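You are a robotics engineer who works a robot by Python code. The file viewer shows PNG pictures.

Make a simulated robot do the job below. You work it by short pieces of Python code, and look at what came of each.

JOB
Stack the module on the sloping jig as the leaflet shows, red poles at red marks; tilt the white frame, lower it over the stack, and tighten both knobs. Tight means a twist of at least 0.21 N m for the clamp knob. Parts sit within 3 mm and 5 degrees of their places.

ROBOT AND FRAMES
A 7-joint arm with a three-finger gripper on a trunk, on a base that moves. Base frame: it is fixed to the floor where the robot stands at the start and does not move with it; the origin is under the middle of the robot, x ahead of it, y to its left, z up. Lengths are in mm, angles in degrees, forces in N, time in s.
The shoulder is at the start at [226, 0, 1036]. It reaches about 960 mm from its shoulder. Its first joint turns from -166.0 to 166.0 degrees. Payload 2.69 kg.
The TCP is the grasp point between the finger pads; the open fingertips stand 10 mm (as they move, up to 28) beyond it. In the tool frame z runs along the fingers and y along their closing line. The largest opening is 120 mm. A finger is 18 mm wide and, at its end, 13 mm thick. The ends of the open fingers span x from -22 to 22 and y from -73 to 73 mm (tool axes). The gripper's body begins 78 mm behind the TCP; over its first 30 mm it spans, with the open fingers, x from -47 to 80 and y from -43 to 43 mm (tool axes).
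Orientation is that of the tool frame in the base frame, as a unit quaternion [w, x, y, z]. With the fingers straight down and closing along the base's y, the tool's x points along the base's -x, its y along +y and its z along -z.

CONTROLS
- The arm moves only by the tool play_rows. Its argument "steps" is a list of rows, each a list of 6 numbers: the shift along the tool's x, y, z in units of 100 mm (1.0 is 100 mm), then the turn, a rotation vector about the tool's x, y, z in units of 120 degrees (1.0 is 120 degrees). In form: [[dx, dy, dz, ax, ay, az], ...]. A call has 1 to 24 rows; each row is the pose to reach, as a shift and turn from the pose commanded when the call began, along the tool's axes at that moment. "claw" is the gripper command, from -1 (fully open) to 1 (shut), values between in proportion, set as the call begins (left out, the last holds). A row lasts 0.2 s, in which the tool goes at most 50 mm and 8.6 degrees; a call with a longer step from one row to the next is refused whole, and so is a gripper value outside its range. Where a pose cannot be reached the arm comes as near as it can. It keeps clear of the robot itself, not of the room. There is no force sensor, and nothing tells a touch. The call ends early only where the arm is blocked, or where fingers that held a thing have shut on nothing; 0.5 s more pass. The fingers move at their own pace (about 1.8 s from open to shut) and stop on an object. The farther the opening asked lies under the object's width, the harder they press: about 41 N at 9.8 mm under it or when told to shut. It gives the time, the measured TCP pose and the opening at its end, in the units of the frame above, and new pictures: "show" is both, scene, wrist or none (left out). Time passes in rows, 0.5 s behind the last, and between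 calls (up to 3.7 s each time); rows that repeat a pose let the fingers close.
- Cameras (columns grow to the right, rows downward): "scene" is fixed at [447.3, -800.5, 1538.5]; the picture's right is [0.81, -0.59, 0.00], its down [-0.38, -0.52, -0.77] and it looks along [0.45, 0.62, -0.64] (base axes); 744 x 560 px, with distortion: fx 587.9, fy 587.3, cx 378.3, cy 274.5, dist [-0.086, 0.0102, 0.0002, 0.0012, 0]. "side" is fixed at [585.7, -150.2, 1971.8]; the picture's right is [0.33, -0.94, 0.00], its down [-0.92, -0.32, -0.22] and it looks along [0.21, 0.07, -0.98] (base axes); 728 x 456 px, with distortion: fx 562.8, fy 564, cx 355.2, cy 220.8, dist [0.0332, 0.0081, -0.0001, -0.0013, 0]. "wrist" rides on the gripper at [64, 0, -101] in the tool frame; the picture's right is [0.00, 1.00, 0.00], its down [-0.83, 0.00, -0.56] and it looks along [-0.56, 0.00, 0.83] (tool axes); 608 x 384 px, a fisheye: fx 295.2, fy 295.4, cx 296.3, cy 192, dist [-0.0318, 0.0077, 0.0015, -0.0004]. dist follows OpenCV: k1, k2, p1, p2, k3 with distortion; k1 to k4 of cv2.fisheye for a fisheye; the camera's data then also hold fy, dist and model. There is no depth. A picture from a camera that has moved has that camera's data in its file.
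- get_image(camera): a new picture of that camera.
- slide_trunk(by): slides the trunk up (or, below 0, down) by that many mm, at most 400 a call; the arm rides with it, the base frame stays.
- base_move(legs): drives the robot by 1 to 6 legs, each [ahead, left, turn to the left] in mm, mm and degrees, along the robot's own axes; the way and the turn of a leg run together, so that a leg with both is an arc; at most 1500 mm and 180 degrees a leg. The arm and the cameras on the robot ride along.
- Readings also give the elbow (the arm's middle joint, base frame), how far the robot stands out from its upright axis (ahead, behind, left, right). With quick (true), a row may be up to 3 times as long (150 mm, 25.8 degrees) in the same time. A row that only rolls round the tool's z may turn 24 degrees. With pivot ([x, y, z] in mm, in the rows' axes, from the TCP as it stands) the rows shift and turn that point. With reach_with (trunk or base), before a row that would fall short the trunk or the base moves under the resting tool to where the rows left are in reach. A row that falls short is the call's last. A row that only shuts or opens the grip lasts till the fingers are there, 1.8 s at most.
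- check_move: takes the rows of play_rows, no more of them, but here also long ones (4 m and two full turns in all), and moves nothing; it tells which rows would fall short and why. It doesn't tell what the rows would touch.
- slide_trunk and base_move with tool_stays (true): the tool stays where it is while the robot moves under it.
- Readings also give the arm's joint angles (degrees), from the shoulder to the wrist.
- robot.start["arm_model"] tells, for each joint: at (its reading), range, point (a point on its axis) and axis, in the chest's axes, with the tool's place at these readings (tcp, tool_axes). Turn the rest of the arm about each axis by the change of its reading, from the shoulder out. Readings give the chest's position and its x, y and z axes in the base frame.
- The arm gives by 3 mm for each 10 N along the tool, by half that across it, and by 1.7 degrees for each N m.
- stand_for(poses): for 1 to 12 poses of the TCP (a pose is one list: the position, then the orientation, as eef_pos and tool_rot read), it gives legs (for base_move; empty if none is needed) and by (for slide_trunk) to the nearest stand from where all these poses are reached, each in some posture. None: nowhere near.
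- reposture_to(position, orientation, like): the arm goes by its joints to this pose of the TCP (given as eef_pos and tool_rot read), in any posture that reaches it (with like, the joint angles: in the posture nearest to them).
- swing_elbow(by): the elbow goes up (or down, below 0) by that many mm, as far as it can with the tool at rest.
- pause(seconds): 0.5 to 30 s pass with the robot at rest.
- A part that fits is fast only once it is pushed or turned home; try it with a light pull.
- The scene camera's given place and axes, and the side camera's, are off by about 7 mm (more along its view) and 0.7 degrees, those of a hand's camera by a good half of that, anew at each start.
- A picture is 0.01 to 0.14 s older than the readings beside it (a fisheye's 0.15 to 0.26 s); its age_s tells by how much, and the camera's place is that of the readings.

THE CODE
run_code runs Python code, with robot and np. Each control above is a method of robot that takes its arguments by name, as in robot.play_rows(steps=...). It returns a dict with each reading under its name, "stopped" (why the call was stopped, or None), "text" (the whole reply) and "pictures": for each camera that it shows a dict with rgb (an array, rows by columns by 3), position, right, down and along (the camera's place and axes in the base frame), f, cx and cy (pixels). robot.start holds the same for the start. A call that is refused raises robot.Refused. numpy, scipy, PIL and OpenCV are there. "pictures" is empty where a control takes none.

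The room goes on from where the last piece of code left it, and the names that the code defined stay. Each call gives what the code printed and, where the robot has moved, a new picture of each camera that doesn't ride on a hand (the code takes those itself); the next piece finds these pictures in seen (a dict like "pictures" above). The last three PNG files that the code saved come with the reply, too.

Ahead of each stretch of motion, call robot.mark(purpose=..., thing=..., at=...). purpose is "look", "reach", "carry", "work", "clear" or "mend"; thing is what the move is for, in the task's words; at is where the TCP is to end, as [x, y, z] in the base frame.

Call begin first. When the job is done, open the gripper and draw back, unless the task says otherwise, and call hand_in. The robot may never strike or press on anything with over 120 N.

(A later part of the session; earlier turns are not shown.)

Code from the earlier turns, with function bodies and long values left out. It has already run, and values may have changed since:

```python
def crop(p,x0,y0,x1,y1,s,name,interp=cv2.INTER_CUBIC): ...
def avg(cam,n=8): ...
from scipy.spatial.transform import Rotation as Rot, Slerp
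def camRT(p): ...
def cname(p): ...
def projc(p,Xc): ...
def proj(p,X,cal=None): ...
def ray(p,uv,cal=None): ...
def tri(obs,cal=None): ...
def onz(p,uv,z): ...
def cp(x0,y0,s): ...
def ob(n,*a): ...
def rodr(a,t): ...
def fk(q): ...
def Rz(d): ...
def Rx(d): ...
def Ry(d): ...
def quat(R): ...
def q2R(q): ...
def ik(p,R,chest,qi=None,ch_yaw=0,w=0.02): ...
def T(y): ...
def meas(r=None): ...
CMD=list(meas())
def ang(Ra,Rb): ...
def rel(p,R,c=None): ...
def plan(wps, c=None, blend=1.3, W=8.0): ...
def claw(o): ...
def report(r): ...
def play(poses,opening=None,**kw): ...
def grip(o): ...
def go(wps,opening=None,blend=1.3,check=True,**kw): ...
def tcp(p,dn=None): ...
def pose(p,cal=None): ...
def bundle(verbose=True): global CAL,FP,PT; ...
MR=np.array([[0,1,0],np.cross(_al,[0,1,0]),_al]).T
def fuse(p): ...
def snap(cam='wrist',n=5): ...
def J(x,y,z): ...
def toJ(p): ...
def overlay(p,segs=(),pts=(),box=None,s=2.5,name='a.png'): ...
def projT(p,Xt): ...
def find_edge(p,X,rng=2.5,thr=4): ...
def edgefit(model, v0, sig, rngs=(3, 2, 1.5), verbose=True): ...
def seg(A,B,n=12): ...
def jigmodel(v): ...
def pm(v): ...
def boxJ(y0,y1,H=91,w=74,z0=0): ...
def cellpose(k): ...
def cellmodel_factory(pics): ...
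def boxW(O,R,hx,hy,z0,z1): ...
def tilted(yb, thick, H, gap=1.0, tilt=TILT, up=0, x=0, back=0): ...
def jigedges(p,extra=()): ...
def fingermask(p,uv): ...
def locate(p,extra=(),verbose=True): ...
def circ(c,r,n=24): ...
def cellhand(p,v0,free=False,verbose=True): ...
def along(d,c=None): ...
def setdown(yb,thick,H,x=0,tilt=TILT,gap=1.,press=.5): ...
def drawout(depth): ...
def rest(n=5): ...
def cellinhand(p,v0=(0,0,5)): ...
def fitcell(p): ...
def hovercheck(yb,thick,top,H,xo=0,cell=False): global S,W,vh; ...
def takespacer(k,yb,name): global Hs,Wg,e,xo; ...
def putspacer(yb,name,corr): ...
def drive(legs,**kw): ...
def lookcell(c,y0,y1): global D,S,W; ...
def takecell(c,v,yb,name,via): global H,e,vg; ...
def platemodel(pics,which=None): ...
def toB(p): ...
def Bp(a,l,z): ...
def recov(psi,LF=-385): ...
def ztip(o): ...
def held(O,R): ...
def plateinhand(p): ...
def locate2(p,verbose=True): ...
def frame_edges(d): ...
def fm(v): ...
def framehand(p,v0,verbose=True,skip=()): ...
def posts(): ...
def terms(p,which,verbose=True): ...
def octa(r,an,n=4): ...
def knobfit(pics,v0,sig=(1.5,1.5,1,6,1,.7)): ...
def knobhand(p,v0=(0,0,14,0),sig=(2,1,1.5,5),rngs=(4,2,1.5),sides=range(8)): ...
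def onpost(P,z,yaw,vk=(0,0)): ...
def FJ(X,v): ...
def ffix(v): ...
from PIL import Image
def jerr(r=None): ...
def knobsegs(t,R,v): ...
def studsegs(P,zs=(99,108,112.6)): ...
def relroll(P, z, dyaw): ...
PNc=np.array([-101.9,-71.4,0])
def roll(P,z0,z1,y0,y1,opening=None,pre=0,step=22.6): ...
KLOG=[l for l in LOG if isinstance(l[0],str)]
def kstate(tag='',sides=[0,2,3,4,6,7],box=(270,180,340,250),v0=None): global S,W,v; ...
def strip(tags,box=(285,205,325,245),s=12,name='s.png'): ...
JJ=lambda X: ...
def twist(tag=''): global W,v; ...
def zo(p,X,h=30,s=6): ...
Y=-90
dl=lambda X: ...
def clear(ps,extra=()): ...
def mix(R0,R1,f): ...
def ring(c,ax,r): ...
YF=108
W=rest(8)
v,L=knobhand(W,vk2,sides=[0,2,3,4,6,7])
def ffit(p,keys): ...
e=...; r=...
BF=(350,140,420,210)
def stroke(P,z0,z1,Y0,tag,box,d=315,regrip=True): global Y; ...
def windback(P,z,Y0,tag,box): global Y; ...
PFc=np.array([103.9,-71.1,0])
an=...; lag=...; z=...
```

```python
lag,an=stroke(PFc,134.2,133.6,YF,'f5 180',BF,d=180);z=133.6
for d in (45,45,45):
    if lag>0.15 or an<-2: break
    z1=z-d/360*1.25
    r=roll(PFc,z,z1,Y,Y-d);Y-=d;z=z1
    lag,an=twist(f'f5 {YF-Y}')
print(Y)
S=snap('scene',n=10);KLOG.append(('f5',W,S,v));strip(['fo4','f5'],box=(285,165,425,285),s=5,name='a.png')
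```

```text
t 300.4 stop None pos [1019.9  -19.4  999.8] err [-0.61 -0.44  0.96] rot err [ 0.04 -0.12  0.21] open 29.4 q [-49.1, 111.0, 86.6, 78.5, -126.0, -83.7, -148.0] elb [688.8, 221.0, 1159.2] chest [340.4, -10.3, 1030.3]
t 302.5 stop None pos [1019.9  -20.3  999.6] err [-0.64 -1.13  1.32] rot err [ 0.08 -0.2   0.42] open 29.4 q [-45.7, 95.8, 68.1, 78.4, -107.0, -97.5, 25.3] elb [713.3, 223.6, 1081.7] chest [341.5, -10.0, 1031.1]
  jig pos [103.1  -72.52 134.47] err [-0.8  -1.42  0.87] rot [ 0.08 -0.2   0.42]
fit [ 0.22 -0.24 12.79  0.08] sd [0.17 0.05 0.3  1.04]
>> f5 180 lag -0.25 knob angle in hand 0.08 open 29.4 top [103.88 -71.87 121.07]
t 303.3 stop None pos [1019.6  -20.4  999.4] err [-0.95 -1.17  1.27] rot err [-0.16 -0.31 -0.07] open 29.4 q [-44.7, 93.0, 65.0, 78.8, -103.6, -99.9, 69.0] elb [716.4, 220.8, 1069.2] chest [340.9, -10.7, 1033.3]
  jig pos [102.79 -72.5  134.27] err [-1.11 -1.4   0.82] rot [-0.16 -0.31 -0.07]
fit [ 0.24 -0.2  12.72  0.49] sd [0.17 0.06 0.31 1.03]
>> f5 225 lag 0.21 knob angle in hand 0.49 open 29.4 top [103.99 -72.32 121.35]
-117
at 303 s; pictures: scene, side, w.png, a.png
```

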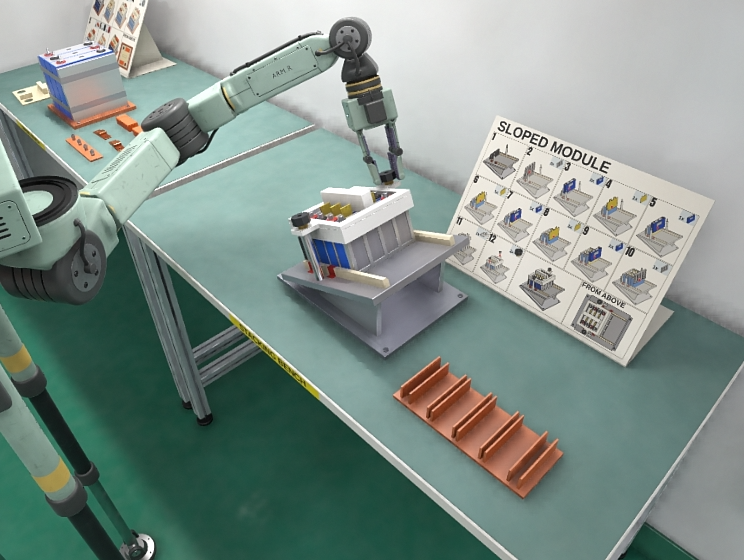

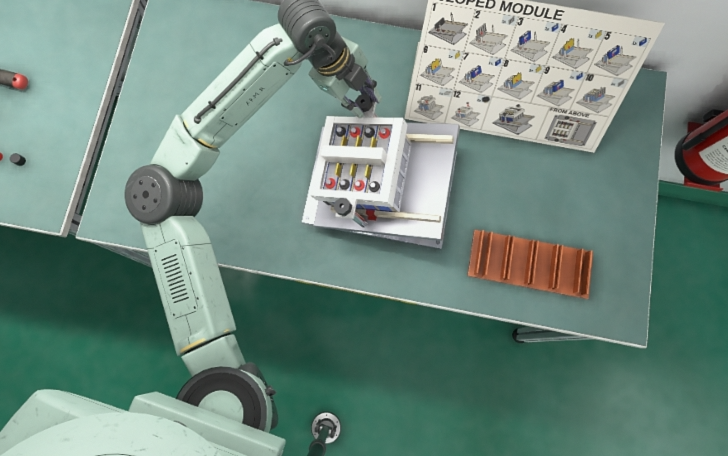

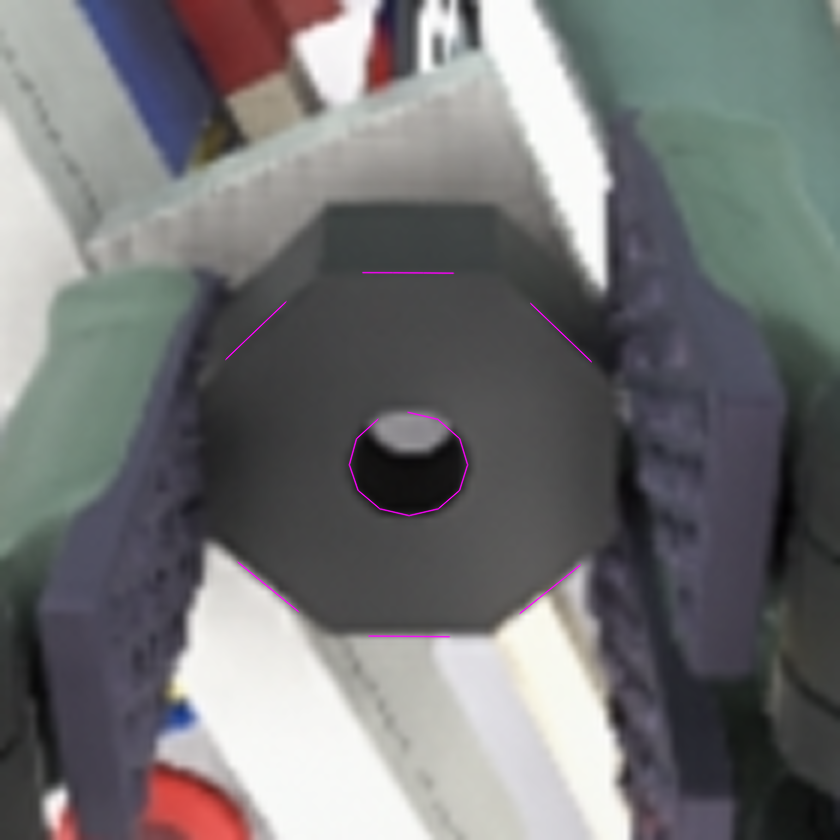

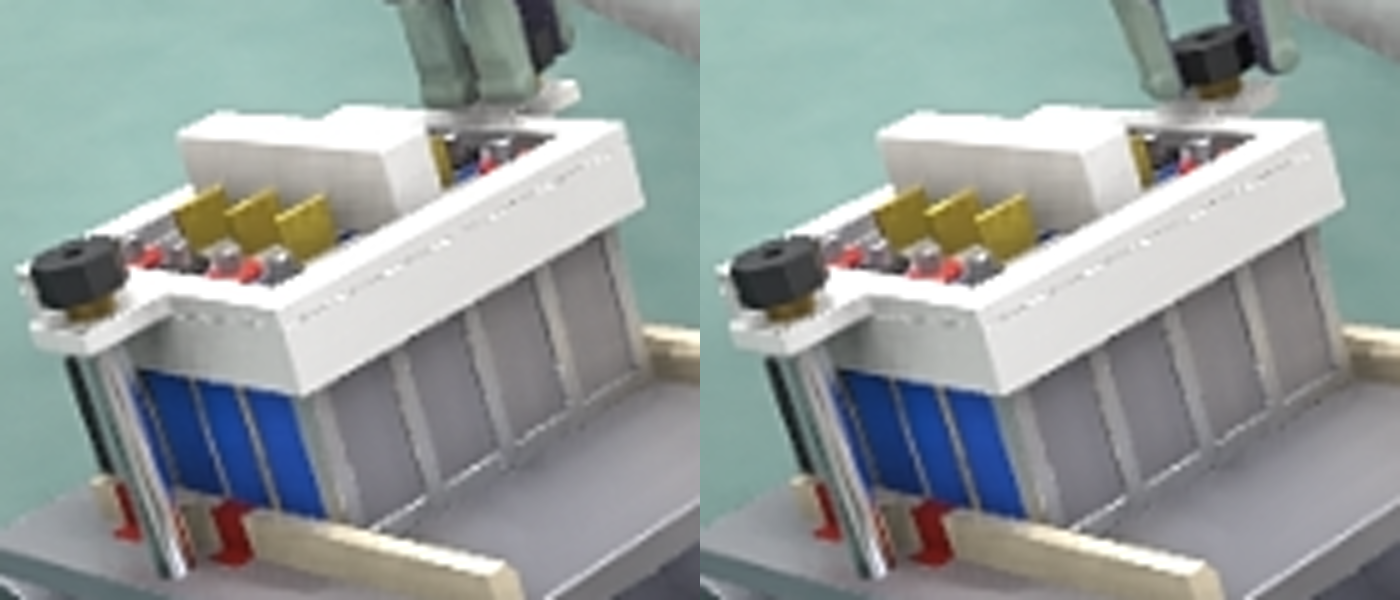

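```python
robot.mark(purpose='work',thing='clamp knob',at=list(map(float,CMD[0])))
for d in (30,30,30):
    r=roll(PFc,z,z,Y,Y-d);Y-=d
    lag,an=twist(f'f5 {YF-Y}')
    if lag>0.6 or an<-3: break
print(Y)
S=snap('scene',n=10);KLOG.append(('f5b',W,S,v));strip(['f5','f5b'],box=(285,165,425,285),s=5,name='a.png')
```

```text
t 304.1 stop None pos [1020.3  -19.4  998.7] err [-0.25 -0.17  0.57] rot err [-0.26 -0.29 -0.33] open 30.4 q [-44.1, 91.4, 63.2, 78.8, -101.7, -101.3, 98.5] elb [720.8, 216.0, 1060.4] chest [340.5, -10.8, 1034.3]
  jig pos [103.63 -71.42 133.93] err [-0.27 -0.32  0.48] rot [-0.26 -0.29 -0.33]
fit [-0.11 -0.06 12.5  -2.17] sd [0.21 0.06 0.35 1.32]
>> f5 255 lag 0.53 knob angle in hand -2.17 open 30.4 top [104.33 -72.15 120.82]
t 305.0 stop None pos [1021.1  -19.1  997.9] err [ 0.55  0.13 -0.23] rot err [-0.13  0.06  0.14] open 30.0 q [-43.5, 90.4, 62.0, 78.7, -100.2, -102.5, 128.9] elb [722.8, 210.7, 1054.9] chest [341.7, -11.1, 1035.9]
  jig pos [104.47 -70.98 133.24] err [ 0.57  0.12 -0.2 ] rot [-0.13  0.06  0.14]
fit [-1.59  0.63 12.37 12.15] sd [0.18 0.05 0.31 1.07]
>> f5 285 lag 0.02 knob angle in hand 12.15 open 30.0 top [104.07 -71.7  120.49]
t 305.8 stop None pos [1021.   -19.9  997.8] err [ 0.45 -0.67 -0.33] rot err [ 0.01 -0.21  0.02] open 30.3 q [-43.0, 89.4, 61.0, 78.8, -99.0, -103.5, 158.6] elb [725.1, 213.1, 1050.4] chest [339.9, -11.0, 1037.3]
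  jig pos [104.25 -71.67 132.87] err [ 0.35 -0.57 -0.57] rot [ 0.01 -0.21  0.02]
fit [ -0.24   0.31  12.51 -13.92] sd [0.18 0.06 0.32 1.12]
>> f5 315 lag 0.1 knob angle in hand -13.92 open 30.3 top [104.65 -71.94 120.36]
-207
at 306 s; pictures: scene, side, w.png, a.png
```

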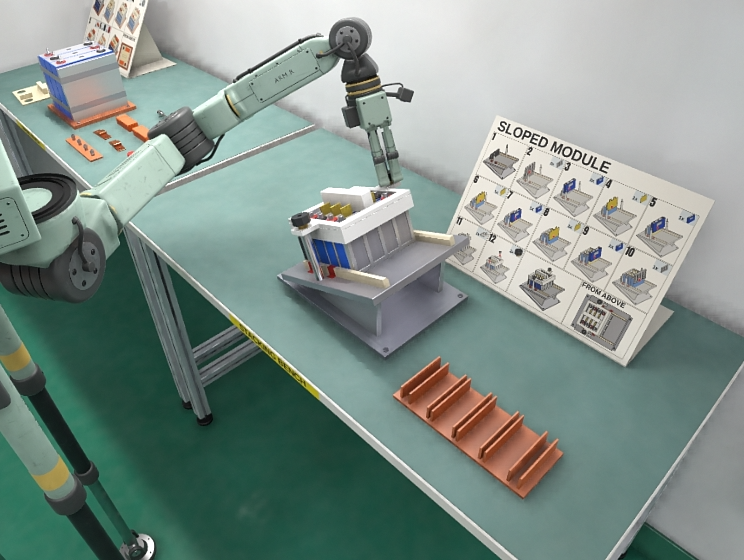

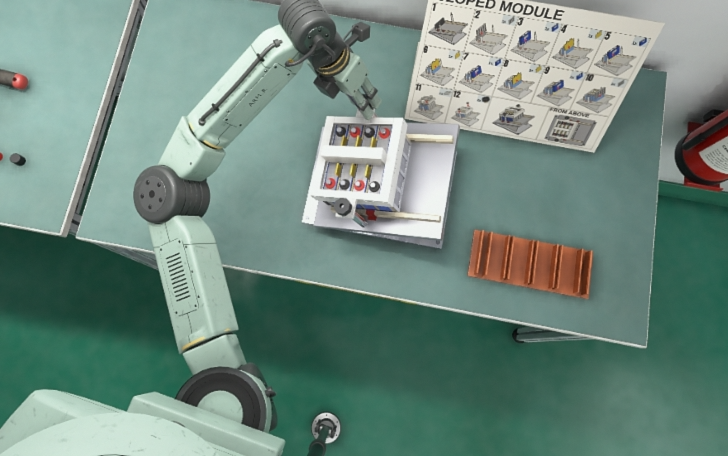

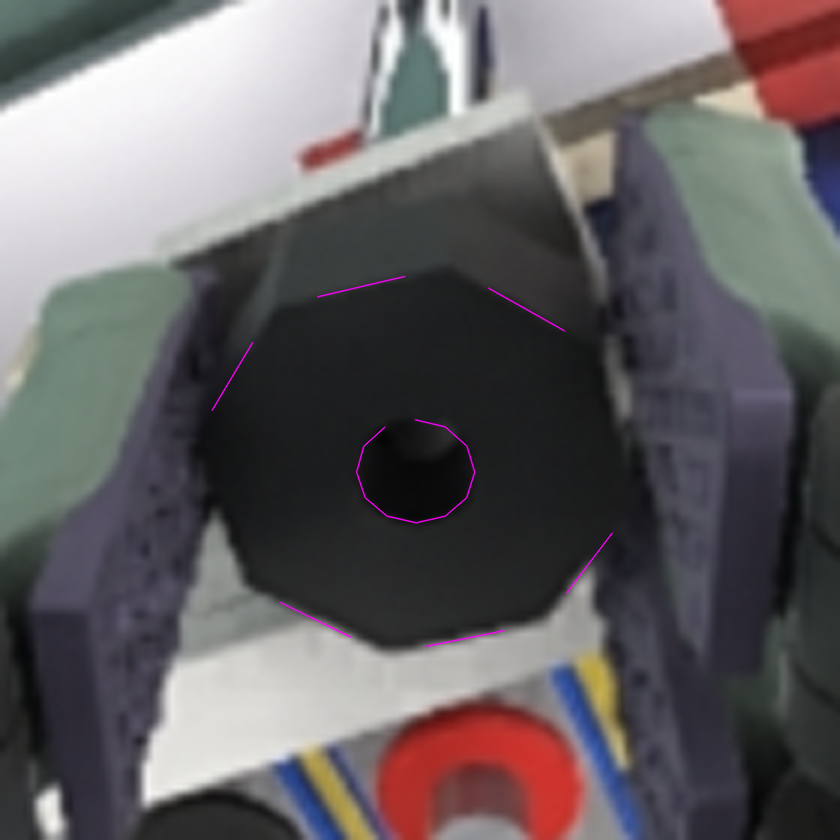

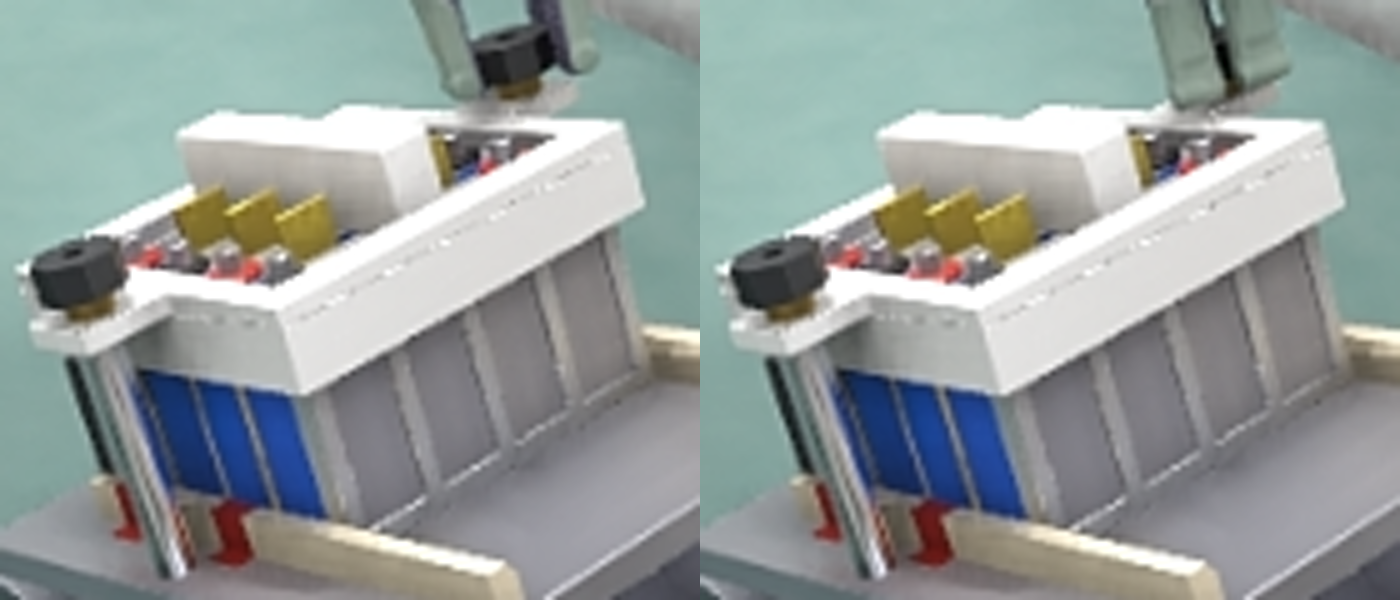

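```python
def jlag(p):
    Rf=fk(np.array(p['q']))[1];return -np.degrees(Rot.from_matrix(p['cmd'][1].T@Rf).as_rotvec())[2]
def lags(p): return [round(-np.degrees(Rot.from_matrix(p['cmd'][1].T@R).as_rotvec())[2],2) for R in (p['raw'][0][1],p['raw'][1][0]@MR.T)]+[round(jlag(p),2)]
for l in KLOG:
    if l[0][0] in 'fs' : print(l[0],lags(l[1]),round(l[3][3],1))
Y1=Y+13.9+45
robot.mark(purpose='reach',thing='clamp knob',at=list(map(float,J(PFc[0],PFc[1],132.5))))
r=roll(PFc,132.5,132.5,Y,Y1,opening=40,pre=2);Y=Y1;z=132.5
kstate('fo5',sides=range(8),v0=np.r_[0,0,12,0],box=BF)
assert abs(v[3])<5
robot.mark(purpose='work',thing='clamp knob',at=list(map(float,CMD[0])))
grip(0);twist('f6 0');print(lags(W))
for k in range(1,4):
    r=roll(PFc,z,z,Y,Y-8);Y-=8
    lag,an=twist(f'f6 {8*k}');print(lags(W))
    if lag>0.65 or an<-4: break
```

```text
stroke1 [np.float64(-0.15), np.float64(0.11), np.float64(-0.14)] -0.3
stroke2 [np.float64(-0.33), np.float64(-0.06), np.float64(-0.22)] 0.1
s3 -135 [np.float64(-0.35), np.float64(-0.09), np.float64(-0.28)] -0.3
s3 -180 [np.float64(-0.52), np.float64(-0.29), np.float64(-0.57)] -0.5
s3 -225 [np.float64(-0.29), np.float64(-0.06), np.float64(-0.34)] -0.4
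s4 45 [np.float64(-0.0), np.float64(0.08), np.float64(-0.11)] 0.5
s4 0 [np.float64(-0.33), np.float64(-0.07), np.float64(-0.29)] 0.6
s4 -45 [np.float64(-0.08), np.float64(0.15), np.float64(-0.06)] 0.4
s4 -90 [np.float64(-0.63), np.float64(-0.3), np.float64(-0.53)] 0.5
s4 -135 [np.float64(-0.51), np.float64(-0.21), np.float64(-0.47)] 0.1
s4 -180 [np.float64(-0.38), np.float64(-0.08), np.float64(-0.27)] -0.4
s4 -225 [np.float64(-0.14), np.float64(-0.03), np.float64(-0.25)] 0.5
s5 45 [np.float64(-0.42), np.float64(-0.12), np.float64(-0.27)] 0.2
s5 0 [np.float64(-0.55), np.float64(-0.24), np.float64(-0.48)] -0.2
s5 -45 [np.float64(-0.49), np.float64(-0.18), np.float64(-0.4)] -0.7
s5 -90 [np.float64(-0.38), np.float64(-0.16), np.float64(-0.3)] -0.3
s5 -135 [np.float64(-0.23), np.float64(0.07), np.float64(-0.14)] -0.6
s5 -180 [np.float64(-0.16), np.float64(0.04), np.float64(-0.19)] -0.2
s5 -225 [np.float64(-0.0), np.float64(0.23), np.float64(-0.05)] -0.2
f on [np.float64(-0.24), np.float64(-0.03), np.float64(-0.22)] -0.2
f1 [np.float64(0.11), np.float64(0.24), np.float64(0.1)] 0.7
fo1 [np.float64(0.3), np.float64(0.47), np.float64(0.4)] 0.3
f2 [np.float64(-0.39), np.float64(-0.24), np.float64(-0.48)] -0.1
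fo2 [np.float64(0.18), np.float64(0.36), np.float64(0.17)] -1.3
f3 [np.float64(-0.49), np.float64(-0.24), np.float64(-0.48)] 0.4
fo3 [np.float64(-0.1), np.float64(0.22), np.float64(0.05)] -1.1
f4 [np.float64(-0.3), np.float64(-0.03), np.float64(-0.28)] 0.8
fo4 [np.float64(-0.14), np.float64(0.2), np.float64(-0.22)] 0.7
f5 180 [np.float64(-0.42), np.float64(-0.08), np.float64(-0.3)] 0.1
f5 225 [np.float64(0.07), np.float64(0.35), np.float64(0.13)] 0.5
f5 [np.float64(0.07), np.float64(0.35), np.float64(0.13)] 0.5
f5 255 [np.float64(0.33), np.float64(0.73), np.float64(0.45)] -2.2
f5 285 [np.float64(-0.14), np.float64(0.18), np.float64(-0.08)] 12.1
f5 315 [np.float64(-0.02), np.float64(0.21), np.float64(0.01)] -13.9
f5b [np.float64(-0.02), np.float64(0.21), np.float64(0.01)] -13.9
t 307.6 stop None pos [1021.4  -19.7  998.3] err [ 0.8  -0.14  1.05] rot err [0.05 0.03 0.11] open 39.8 q [-44.0, 92.3, 63.6, 78.4, -102.2, -101.4, 100.2] elb [721.2, 215.7, 1059.5] chest [340.6, -10.5, 1029.6]
  jig pos [104.67 -71.72 133.39] err [ 0.77 -0.62  0.89] rot [0.05 0.03 0.11]
fit [ 1.66  0.5  10.19 -3.73] sd [0.23 0.06 0.49 1.46]
fo5 tcp [104.96 -71.6  133.33] knob top [106.63 -71.13 123.14] angle -3.73
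t 308.6 stop None pos [1023.2  -18.2  998.2] err [2.6  1.36 0.95] rot err [0.05 0.03 0.11] open 30.4 q [-44.0, 92.2, 63.6, 78.3, -102.1, -101.3, 100.1] elb [720.5, 216.1, 1061.0] chest [340.7, -10.6, 1029.7]
fit [-1.42 -0.12 11.53 -4.62] sd [0.21 0.06 0.35 1.29]
>> f6 0 lag 0.04 knob angle in hand -4.62 open 30.4 top [105.53 -71.74 121.06]
[np.float64(-0.11), np.float64(0.2), np.float64(0.11)]
t 309.3 stop None pos [1023.3  -18.3  998.2] err [2.7  1.26 0.95] rot err [ 0.03  0.05 -0.99] open 30.4 q [-43.7, 91.7, 62.9, 78.4, -101.4, -101.8, 107.0] elb [721.1, 215.9, 1056.1] chest [340.7, -10.5, 1029.7]
  jig pos [106.76 -70.66 133.68] err [2.86 0.44 1.18] rot [ 0.03  0.05 -0.99]
fit [-1.44 -0.1  11.51 -5.12] sd [0.19 0.06 0.33 1.17]
>> f6 8 lag 1.08 knob angle in hand -5.12 open 30.4 top [105.48 -71.58 121.69]
[np.float64(0.99), np.float64(1.16), np.float64(0.96)]
at 309 s; pictures: scene, side, s.png, w.png
```

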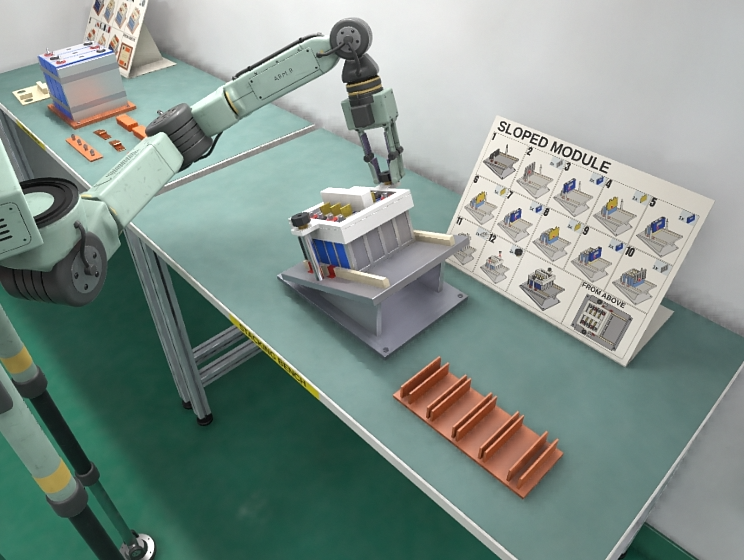

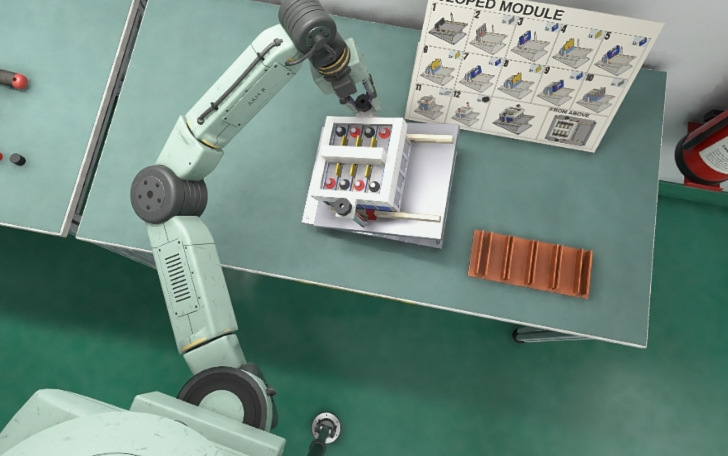

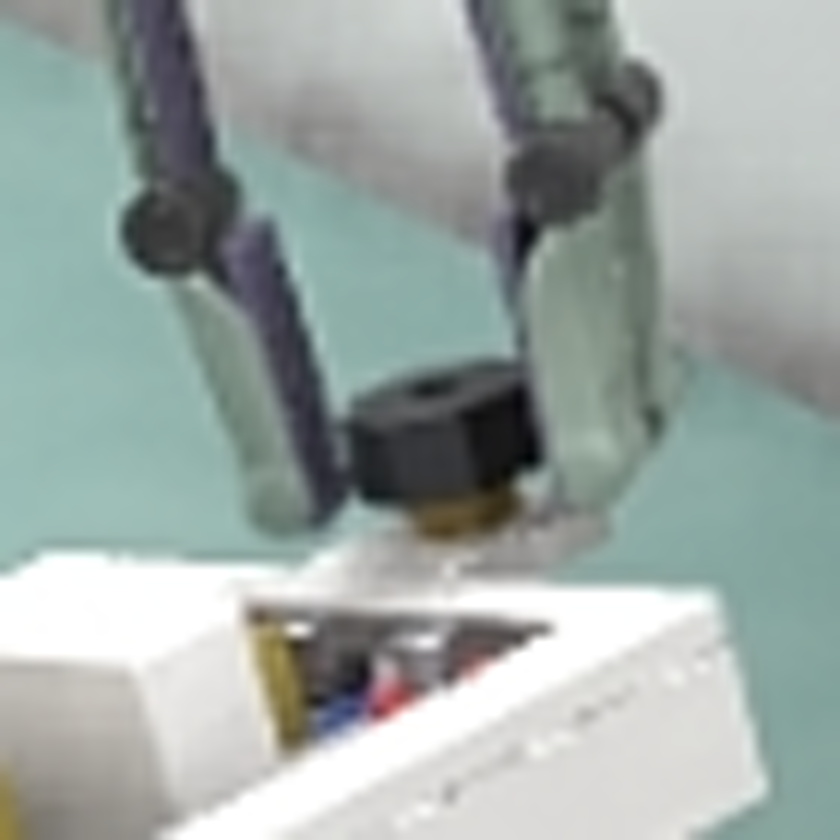

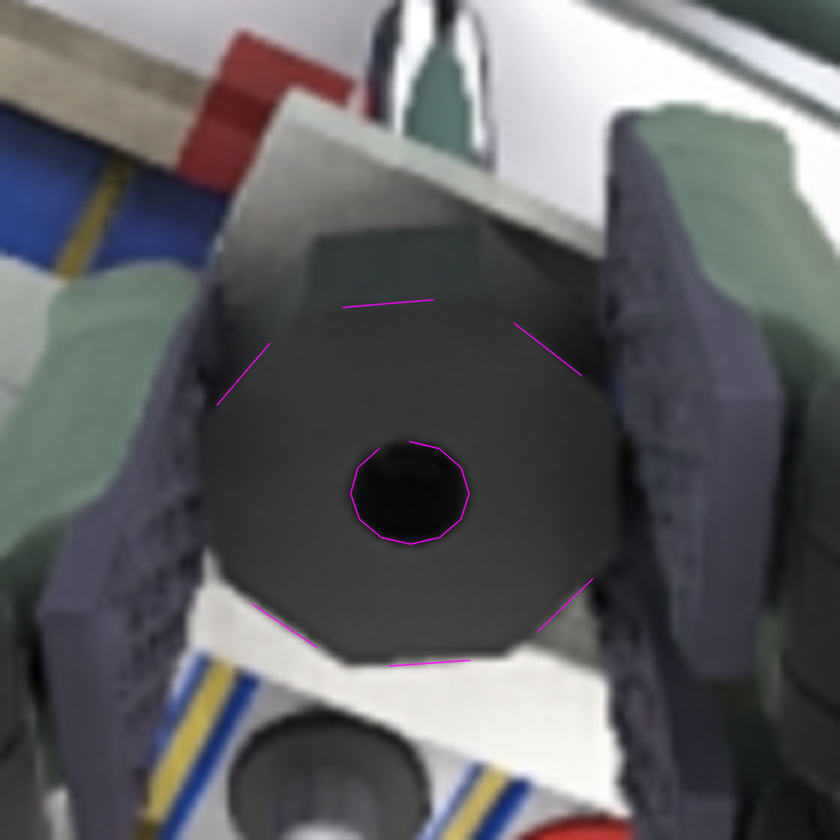

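```python
robot.mark(purpose='clear',thing='clamp knob',at=list(map(float,CMD[0])))
grip(44)
YN=-90
wps=[(*onpost(PFc,162,Y+10),24),(*onpost((65,-71),184,Y+18),),(*onpost((-65,-71),184,YN-18),),(*onpost(PNc,165,YN-9),),(*onpost(PNc,133,YN),15)]
ps=plan(wps);print(len(ps),clear(ps),[toJ(p).round().tolist() for p,R in ps])
robot.mark(purpose='reach',thing='clamp knob',at=list(map(float,wps[-1][0])))
r=go(wps);jerr(r);Y=YN;z=133
kstate('no6',sides=range(8),v0=np.r_[0,0,12,0])
```

```text
t 310.0 stop None pos [1020.8  -19.4  998.3] err [0.2  0.16 1.05] rot err [0.02 0.2  0.14] open 43.9 q [-43.8, 91.6, 62.7, 78.6, -101.2, -101.9, 108.0] elb [722.8, 215.1, 1056.7] chest [340.7, -10.4, 1029.7]
11 [7, 26, 31, 31, 32, 31, 31, 33, 18, 4, 0] [[104.0, -71.0, 141.0], [97.0, -71.0, 162.0], [66.0, -71.0, 180.0], [32.0, -71.0, 184.0], [-1.0, -71.0, 184.0], [-34.0, -71.0, 184.0], [-67.0, -71.0, 180.0], [-94.0, -71.0, 167.0], [-102.0, -71.0, 152.0], [-102.0, -71.0, 138.0], [-102.0, -71.0, 133.0]]
t 312.7 stop None pos [817.1 -50.6 998.8] err [-0.14  0.55  0.97] rot err [-0.17  0.11  0.17] open 43.9 q [-67.8, 97.5, 62.9, 121.9, -119.0, -88.8, 20.7] elb [603.8, 306.9, 1091.4] chest [340.7, -10.4, 1029.4]
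  jig pos [-101.95  -71.22  134.11] err [-0.05  0.18  1.11] rot [-0.17  0.11  0.17]
fit [ 0.15 -0.66 12.35  0.4 ] sd [0.17 0.05 0.29 0.99]
no6 tcp [-100.94  -71.53  133.95] knob top [-101.56  -71.36  121.59] angle 0.4
at 313 s; pictures: scene, side, w.png, s.png
```

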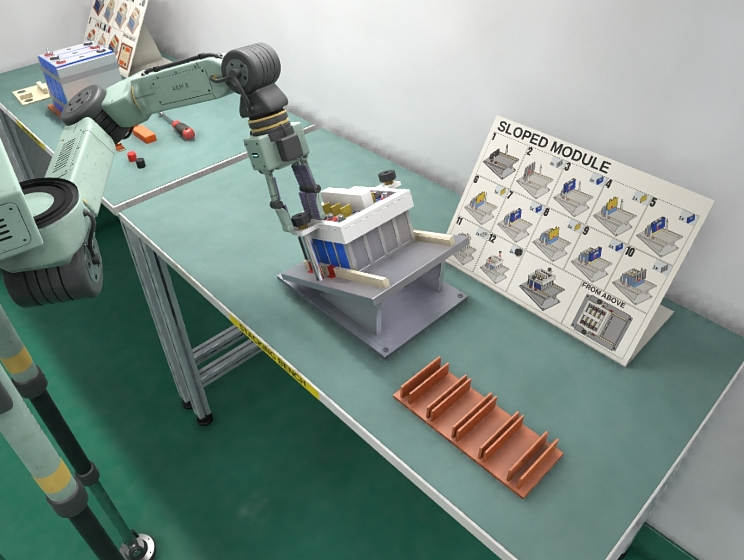

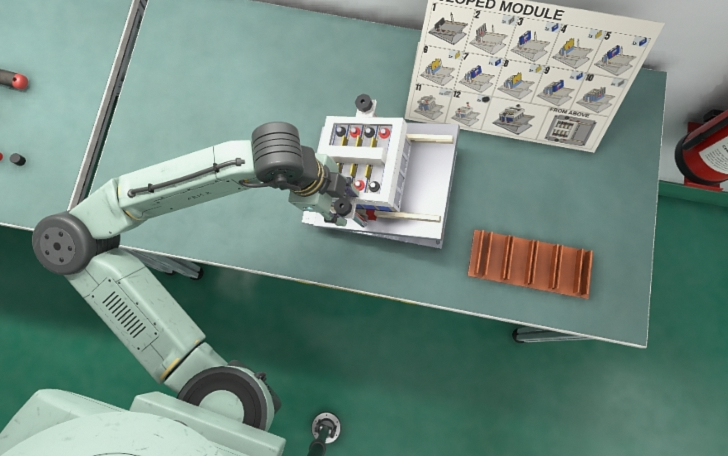

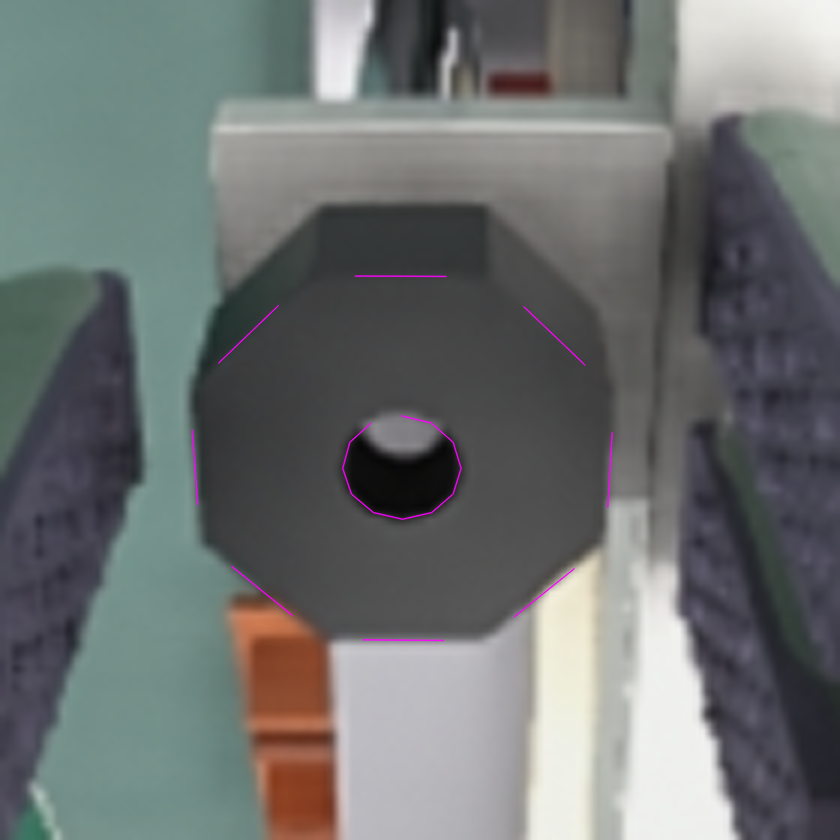

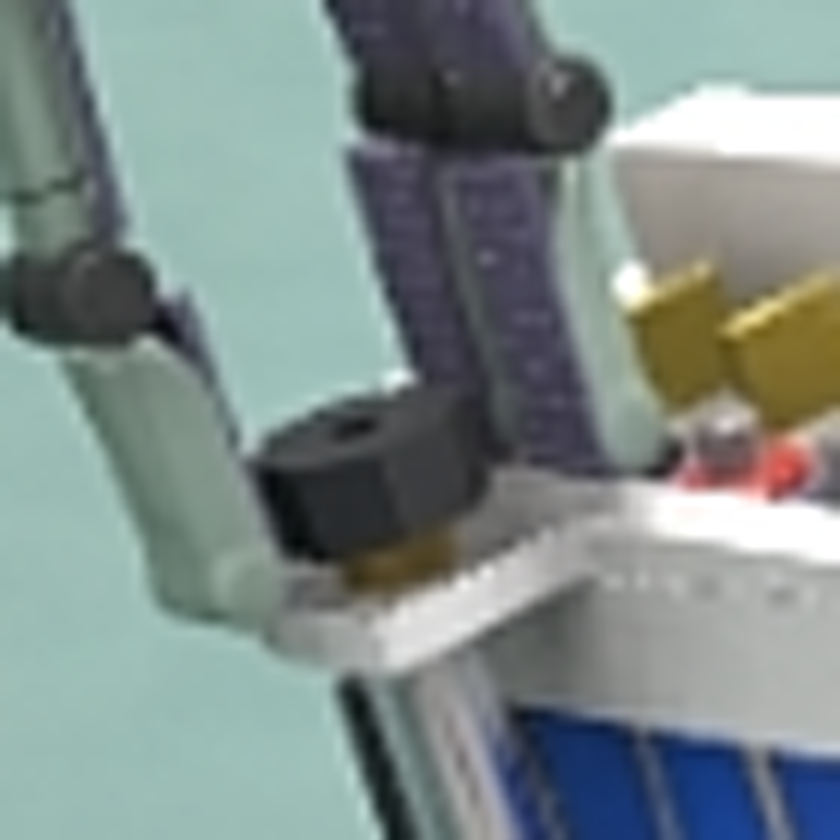

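```python
robot.mark(purpose='work',thing='clamp knob',at=list(map(float,CMD[0])))
grip(0);lag,an=twist('n6 0');print(lags(W))
while Y>-210:
    d=16 if lag<0.3 else 8
    r=roll(PNc,z,z,Y,Y-d);Y-=d
    lag,an=twist(f'n6 {YN-Y}');print(lags(W))
    if lag>0.65 or abs(an)>4: break
S=snap('scene',n=10);KLOG.append(('n6',W,S,v));strip(['no6','n6'],box=(285,165,425,285),s=5,name='a.png')
```

```text
t 313.6 stop None pos [817.2 -50.8 999.6] err [-0.04  0.35  1.77] rot err [-0.1   0.19  0.16] open 29.6 q [-67.8, 97.5, 62.9, 121.9, -119.1, -88.9, 20.7] elb [603.8, 306.9, 1091.4] chest [340.6, -10.4, 1029.4]
fit [-0.32 -0.13 12.55  0.24] sd [0.18 0.06 0.32 1.12]
>> n6 0 lag 0.03 knob angle in hand 0.24 open 29.6 top [-101.99  -71.76  121.55]
[np.float64(-0.16), np.float64(0.21), np.float64(-0.09)]
t 314.3 stop None pos [817.2 -50.8 999.5] err [-0.04  0.35  1.67] rot err [-0.04  0.11 -0.26] open 29.6 q [-66.3, 94.6, 61.5, 122.0, -117.2, -91.5, 34.8] elb [613.6, 305.2, 1077.5] chest [341.1, -11.4, 1032.1]
  jig pos [-101.88  -71.67  134.69] err [ 0.02 -0.27  1.69] rot [-0.04  0.11 -0.26]
fit [-0.27 -0.16 12.49  0.33] sd [0.2  0.06 0.34 1.14]
>> n6 16 lag 0.4 knob angle in hand 0.33 open 29.6 top [-101.8   -71.69  121.76]
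[np.float64(0.26), np.float64(0.54), np.float64(0.31)]
t 314.8 stop None pos [817.2 -50.8 999.5] err [-0.04  0.35  1.67] rot err [-0.05  0.03 -0.49] open 29.6 q [-65.6, 93.1, 60.6, 122.0, -116.3, -93.0, 41.9] elb [619.1, 303.3, 1066.5] chest [341.4, -11.4, 1032.1]
  jig pos [-101.88  -71.67  134.69] err [ 0.02 -0.27  1.69] rot [-0.05  0.03 -0.49]
fit [-0.34 -0.14 12.55 -1.27] sd [0.24 0.06 0.39 1.4 ]
>> n6 24 lag 0.56 knob angle in hand -1.27 open 29.6 top [-101.25  -71.51  121.76]
[np.float64(0.49), np.float64(0.64), np.float64(0.56)]
t 315.3 stop None pos [817.2 -50.8 999.4] err [-0.04  0.35  1.57] rot err [ 0.01 -0.11 -0.49] open 29.6 q [-65.0, 92.6, 60.0, 121.6, -116.2, -93.9, 49.6] elb [620.8, 302.2, 1064.9] chest [339.7, -10.5, 1029.0]
  jig pos [-101.88  -71.63  134.6 ] err [ 0.02 -0.23  1.6 ] rot [ 0.01 -0.11 -0.49]
fit [-0.33 -0.16 12.47 -0.69] sd [0.22 0.06 0.37 1.28]
>> n6 32 lag 0.64 knob angle in hand -0.69 open 29.6 top [-101.55  -71.82  121.06]
[np.float64(0.49), np.float64(0.78), np.float64(0.56)]
t 315.9 stop None pos [817.2 -50.8 999.4] err [-0.04  0.35  1.57] rot err [ 0.03 -0.19 -0.46] open 29.6 q [-64.2, 91.1, 59.1, 121.6, -115.4, -95.4, 56.8] elb [624.6, 298.8, 1054.6] chest [339.8, -10.5, 1029.2]
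  jig pos [-101.88  -71.63  134.6 ] err [ 0.02 -0.23  1.6 ] rot [ 0.03 -0.19 -0.46]
fit [-0.32 -0.19 12.47 -0.7 ] sd [0.21 0.06 0.36 1.36]
>> n6 40 lag 0.65 knob angle in hand -0.7 open 29.6 top [-101.93  -71.27  121.37]
[np.float64(0.46), np.float64(0.85), np.float64(0.68)]
at 316 s; pictures: scene, side, w.png, a.png
```

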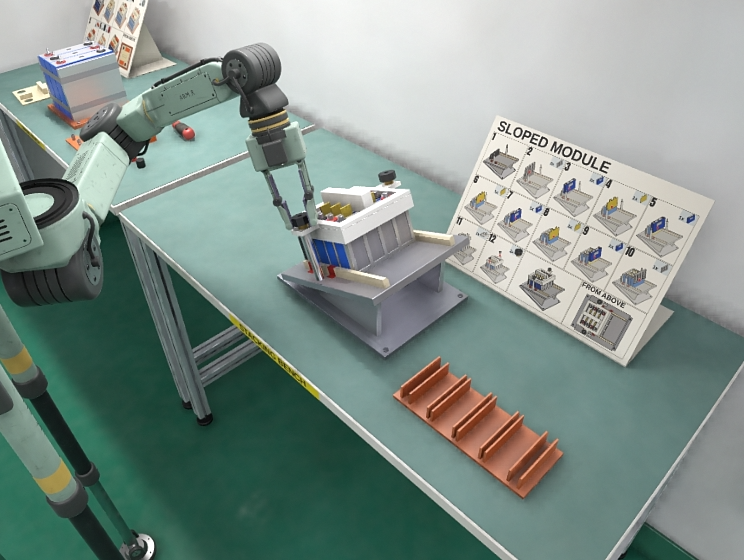

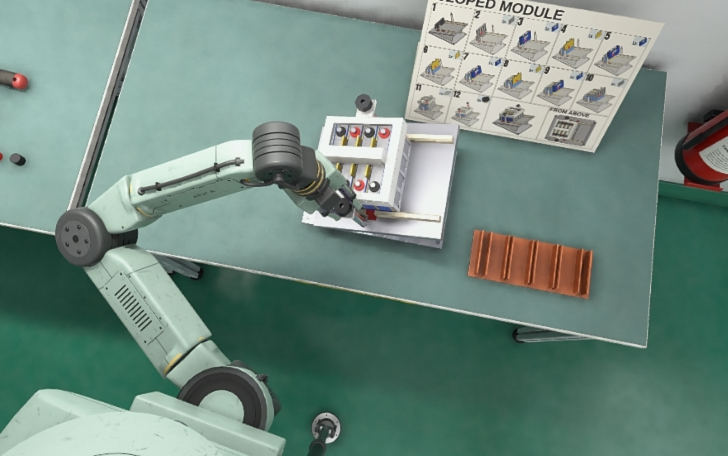

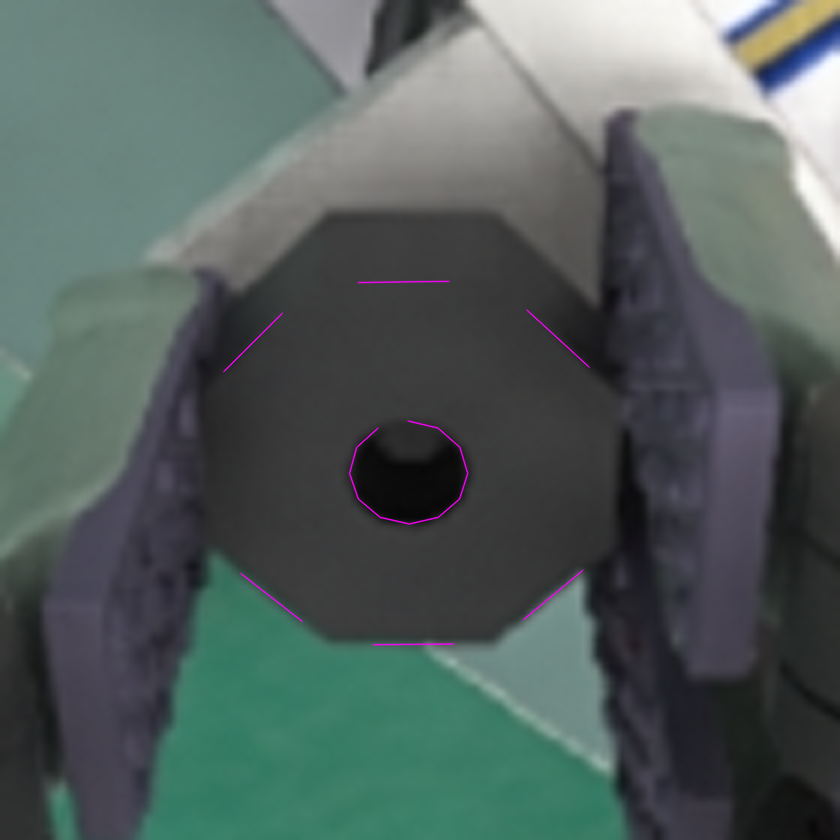

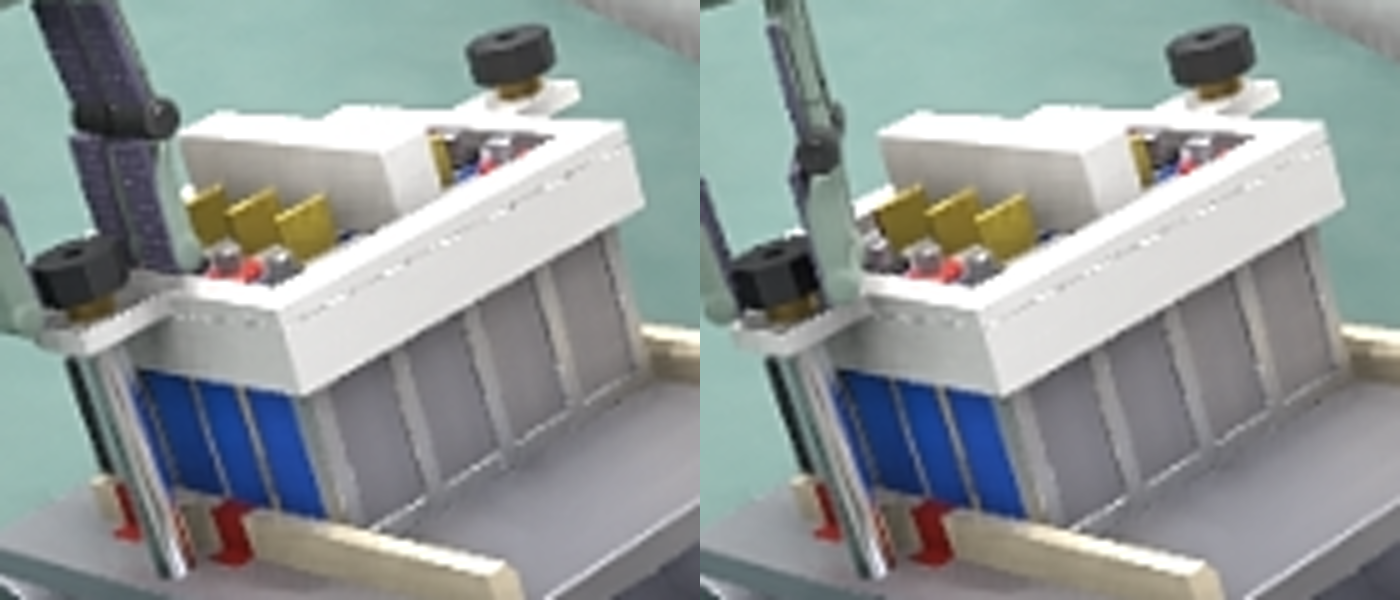

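```python
robot.mark(purpose='work',thing='clamp knob',at=list(map(float,CMD[0])))
for d in (12,10):
    r=roll(PNc,z,z,Y,Y-d);Y-=d
    lag,an=twist(f'n6 {YN-Y}');print(lags(W))
    if lag>0.82 or abs(an)>4: break
S=snap('scene',n=10);KLOG.append(('n7',W,S,v));strip(['no6','n7'],box=(285,165,425,285),s=5,name='a.png')
```

```text
t 316.4 stop None pos [817.2 -50.9 999.3] err [-0.04  0.25  1.47] rot err [-0.07 -0.14 -0.97] open 29.6 q [-63.3, 89.4, 58.3, 121.8, -114.2, -96.9, 67.6] elb [632.0, 296.2, 1046.4] chest [340.3, -9.1, 1032.0]
  jig pos [-101.9   -71.69  134.47] err [ 0.   -0.29  1.47] rot [-0.07 -0.14 -0.97]
fit [-0.12 -0.18 12.13 -0.41] sd [0.18 0.05 0.32 1.1 ]
>> n6 52 lag 1.11 knob angle in hand -0.41 open 29.6 top [-101.44  -71.31  121.52]
[np.float64(0.97), np.float64(1.24), np.float64(1.1)]
at 316 s; pictures: scene, side, w.png, a.png
```

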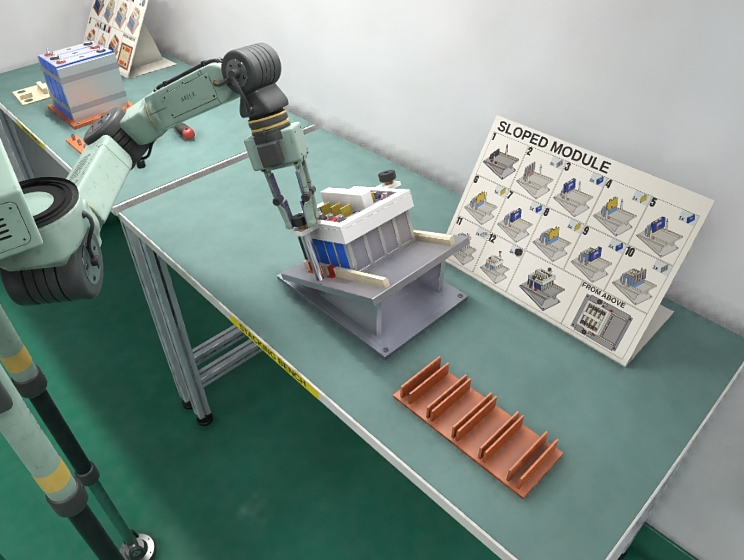

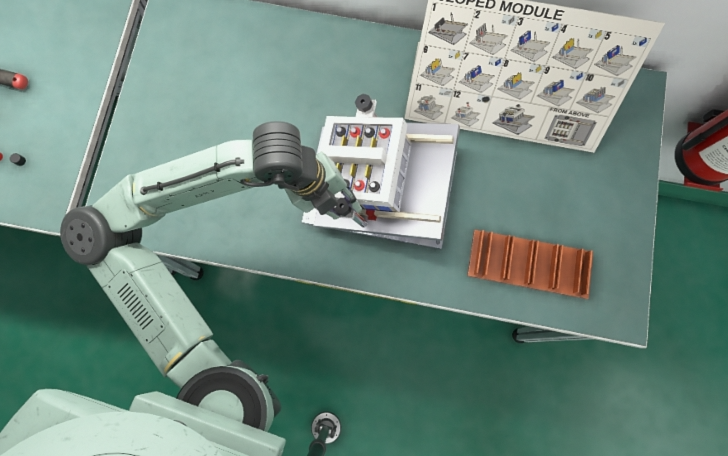

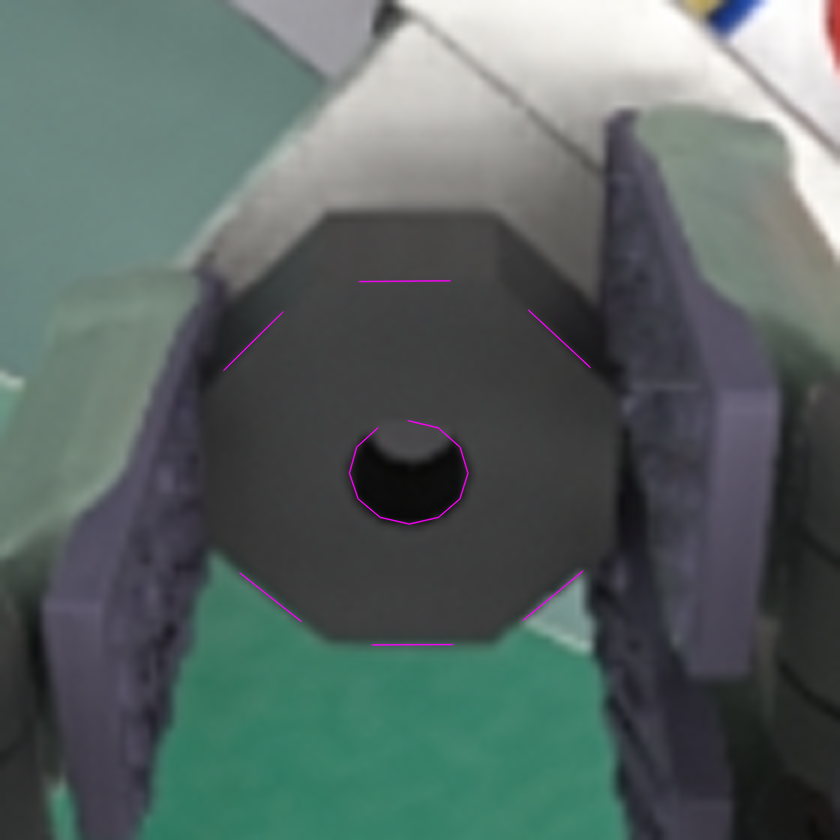

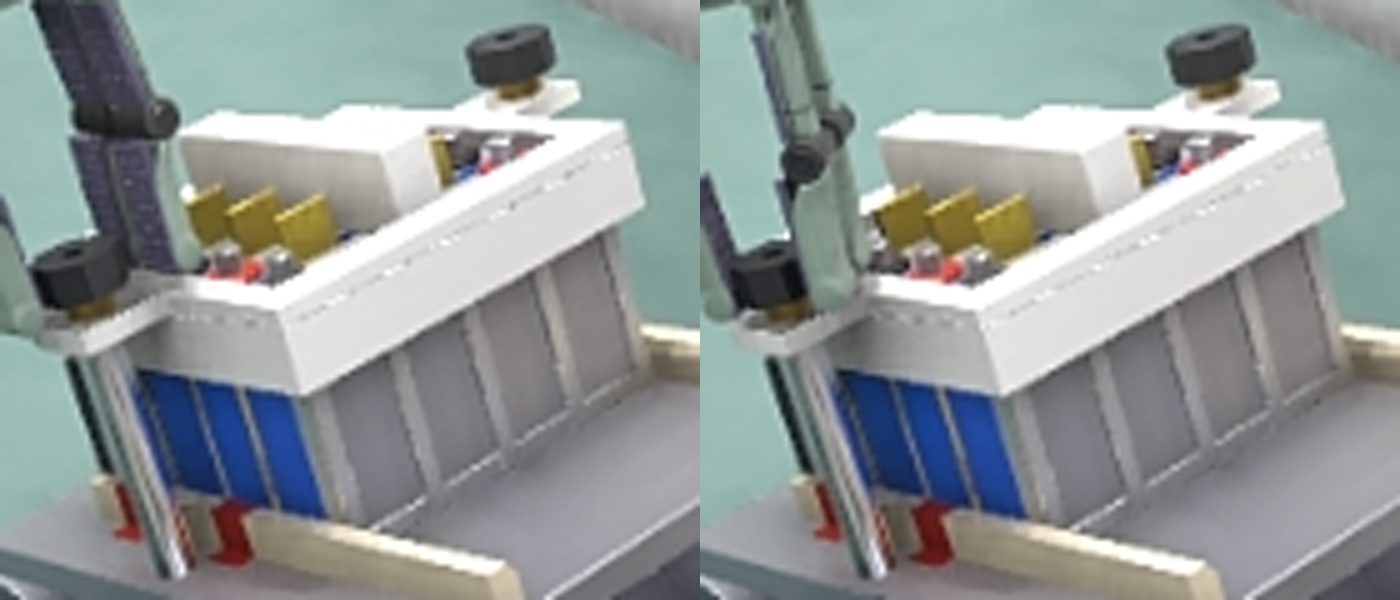

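```python
pe,Re=onpost((-110,-40),270,Y)
robot.mark(purpose='clear',thing='clamp knob',at=list(map(float,pe)))
grip(46);kstate('rel',sides=range(8),v0=v)
r=go([(*onpost(PNc,170,Y),30),(pe,Re)],opening=80)
W=snap(n=8);S=snap('scene',n=12);D=snap('side',n=12)
Image.fromarray(W['rgb']).resize((1520,960),Image.LANCZOS).save('w.png')
crop(S,270,160,480,365,6,'s.png')
crop(D,290,85,465,255,5,'a.png');crop(S,560,275,645,360,10,'b.png')
im=Image.new('RGB',(875+850,850));im.paste(Image.open('a.png'),(0,0));im.paste(Image.open('b.png'),(875,0))
Image.open('w.png').save('w3.png');Image.open('s.png').save('s3.png');im.save('d3.png')
```

```text
t 317.2 stop None pos [817.2 -50.8 998.4] err [-0.04  0.35  0.57] rot err [-0.27  0.17  0.25] open 45.5 q [-63.3, 89.2, 58.1, 122.1, -113.8, -97.0, 68.7] elb [627.5, 298.7, 1040.1] chest [340.7, -9.2, 1031.8]
fit [-0.5  -0.64 11.58 -0.42] sd [0.17 0.05 0.28 0.95]
rel tcp [-101.65  -71.05  133.14] knob top [-102.38  -70.88  121.55] angle -0.42
t 318.7 stop None pos [ 797.3   25.4 1116.2] err [0.03 0.54 1.56] rot err [-0.27  0.17  0.25] open 80.4 q [-73.8, 103.0, 49.9, 109.4, -130.6, -102.8, 80.4] elb [561.5, 312.5, 1133.5] chest [339.5, -9.3, 1030.5]
at 319 s; pictures: scene, side, w3.png, s3.png, d3.png
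```

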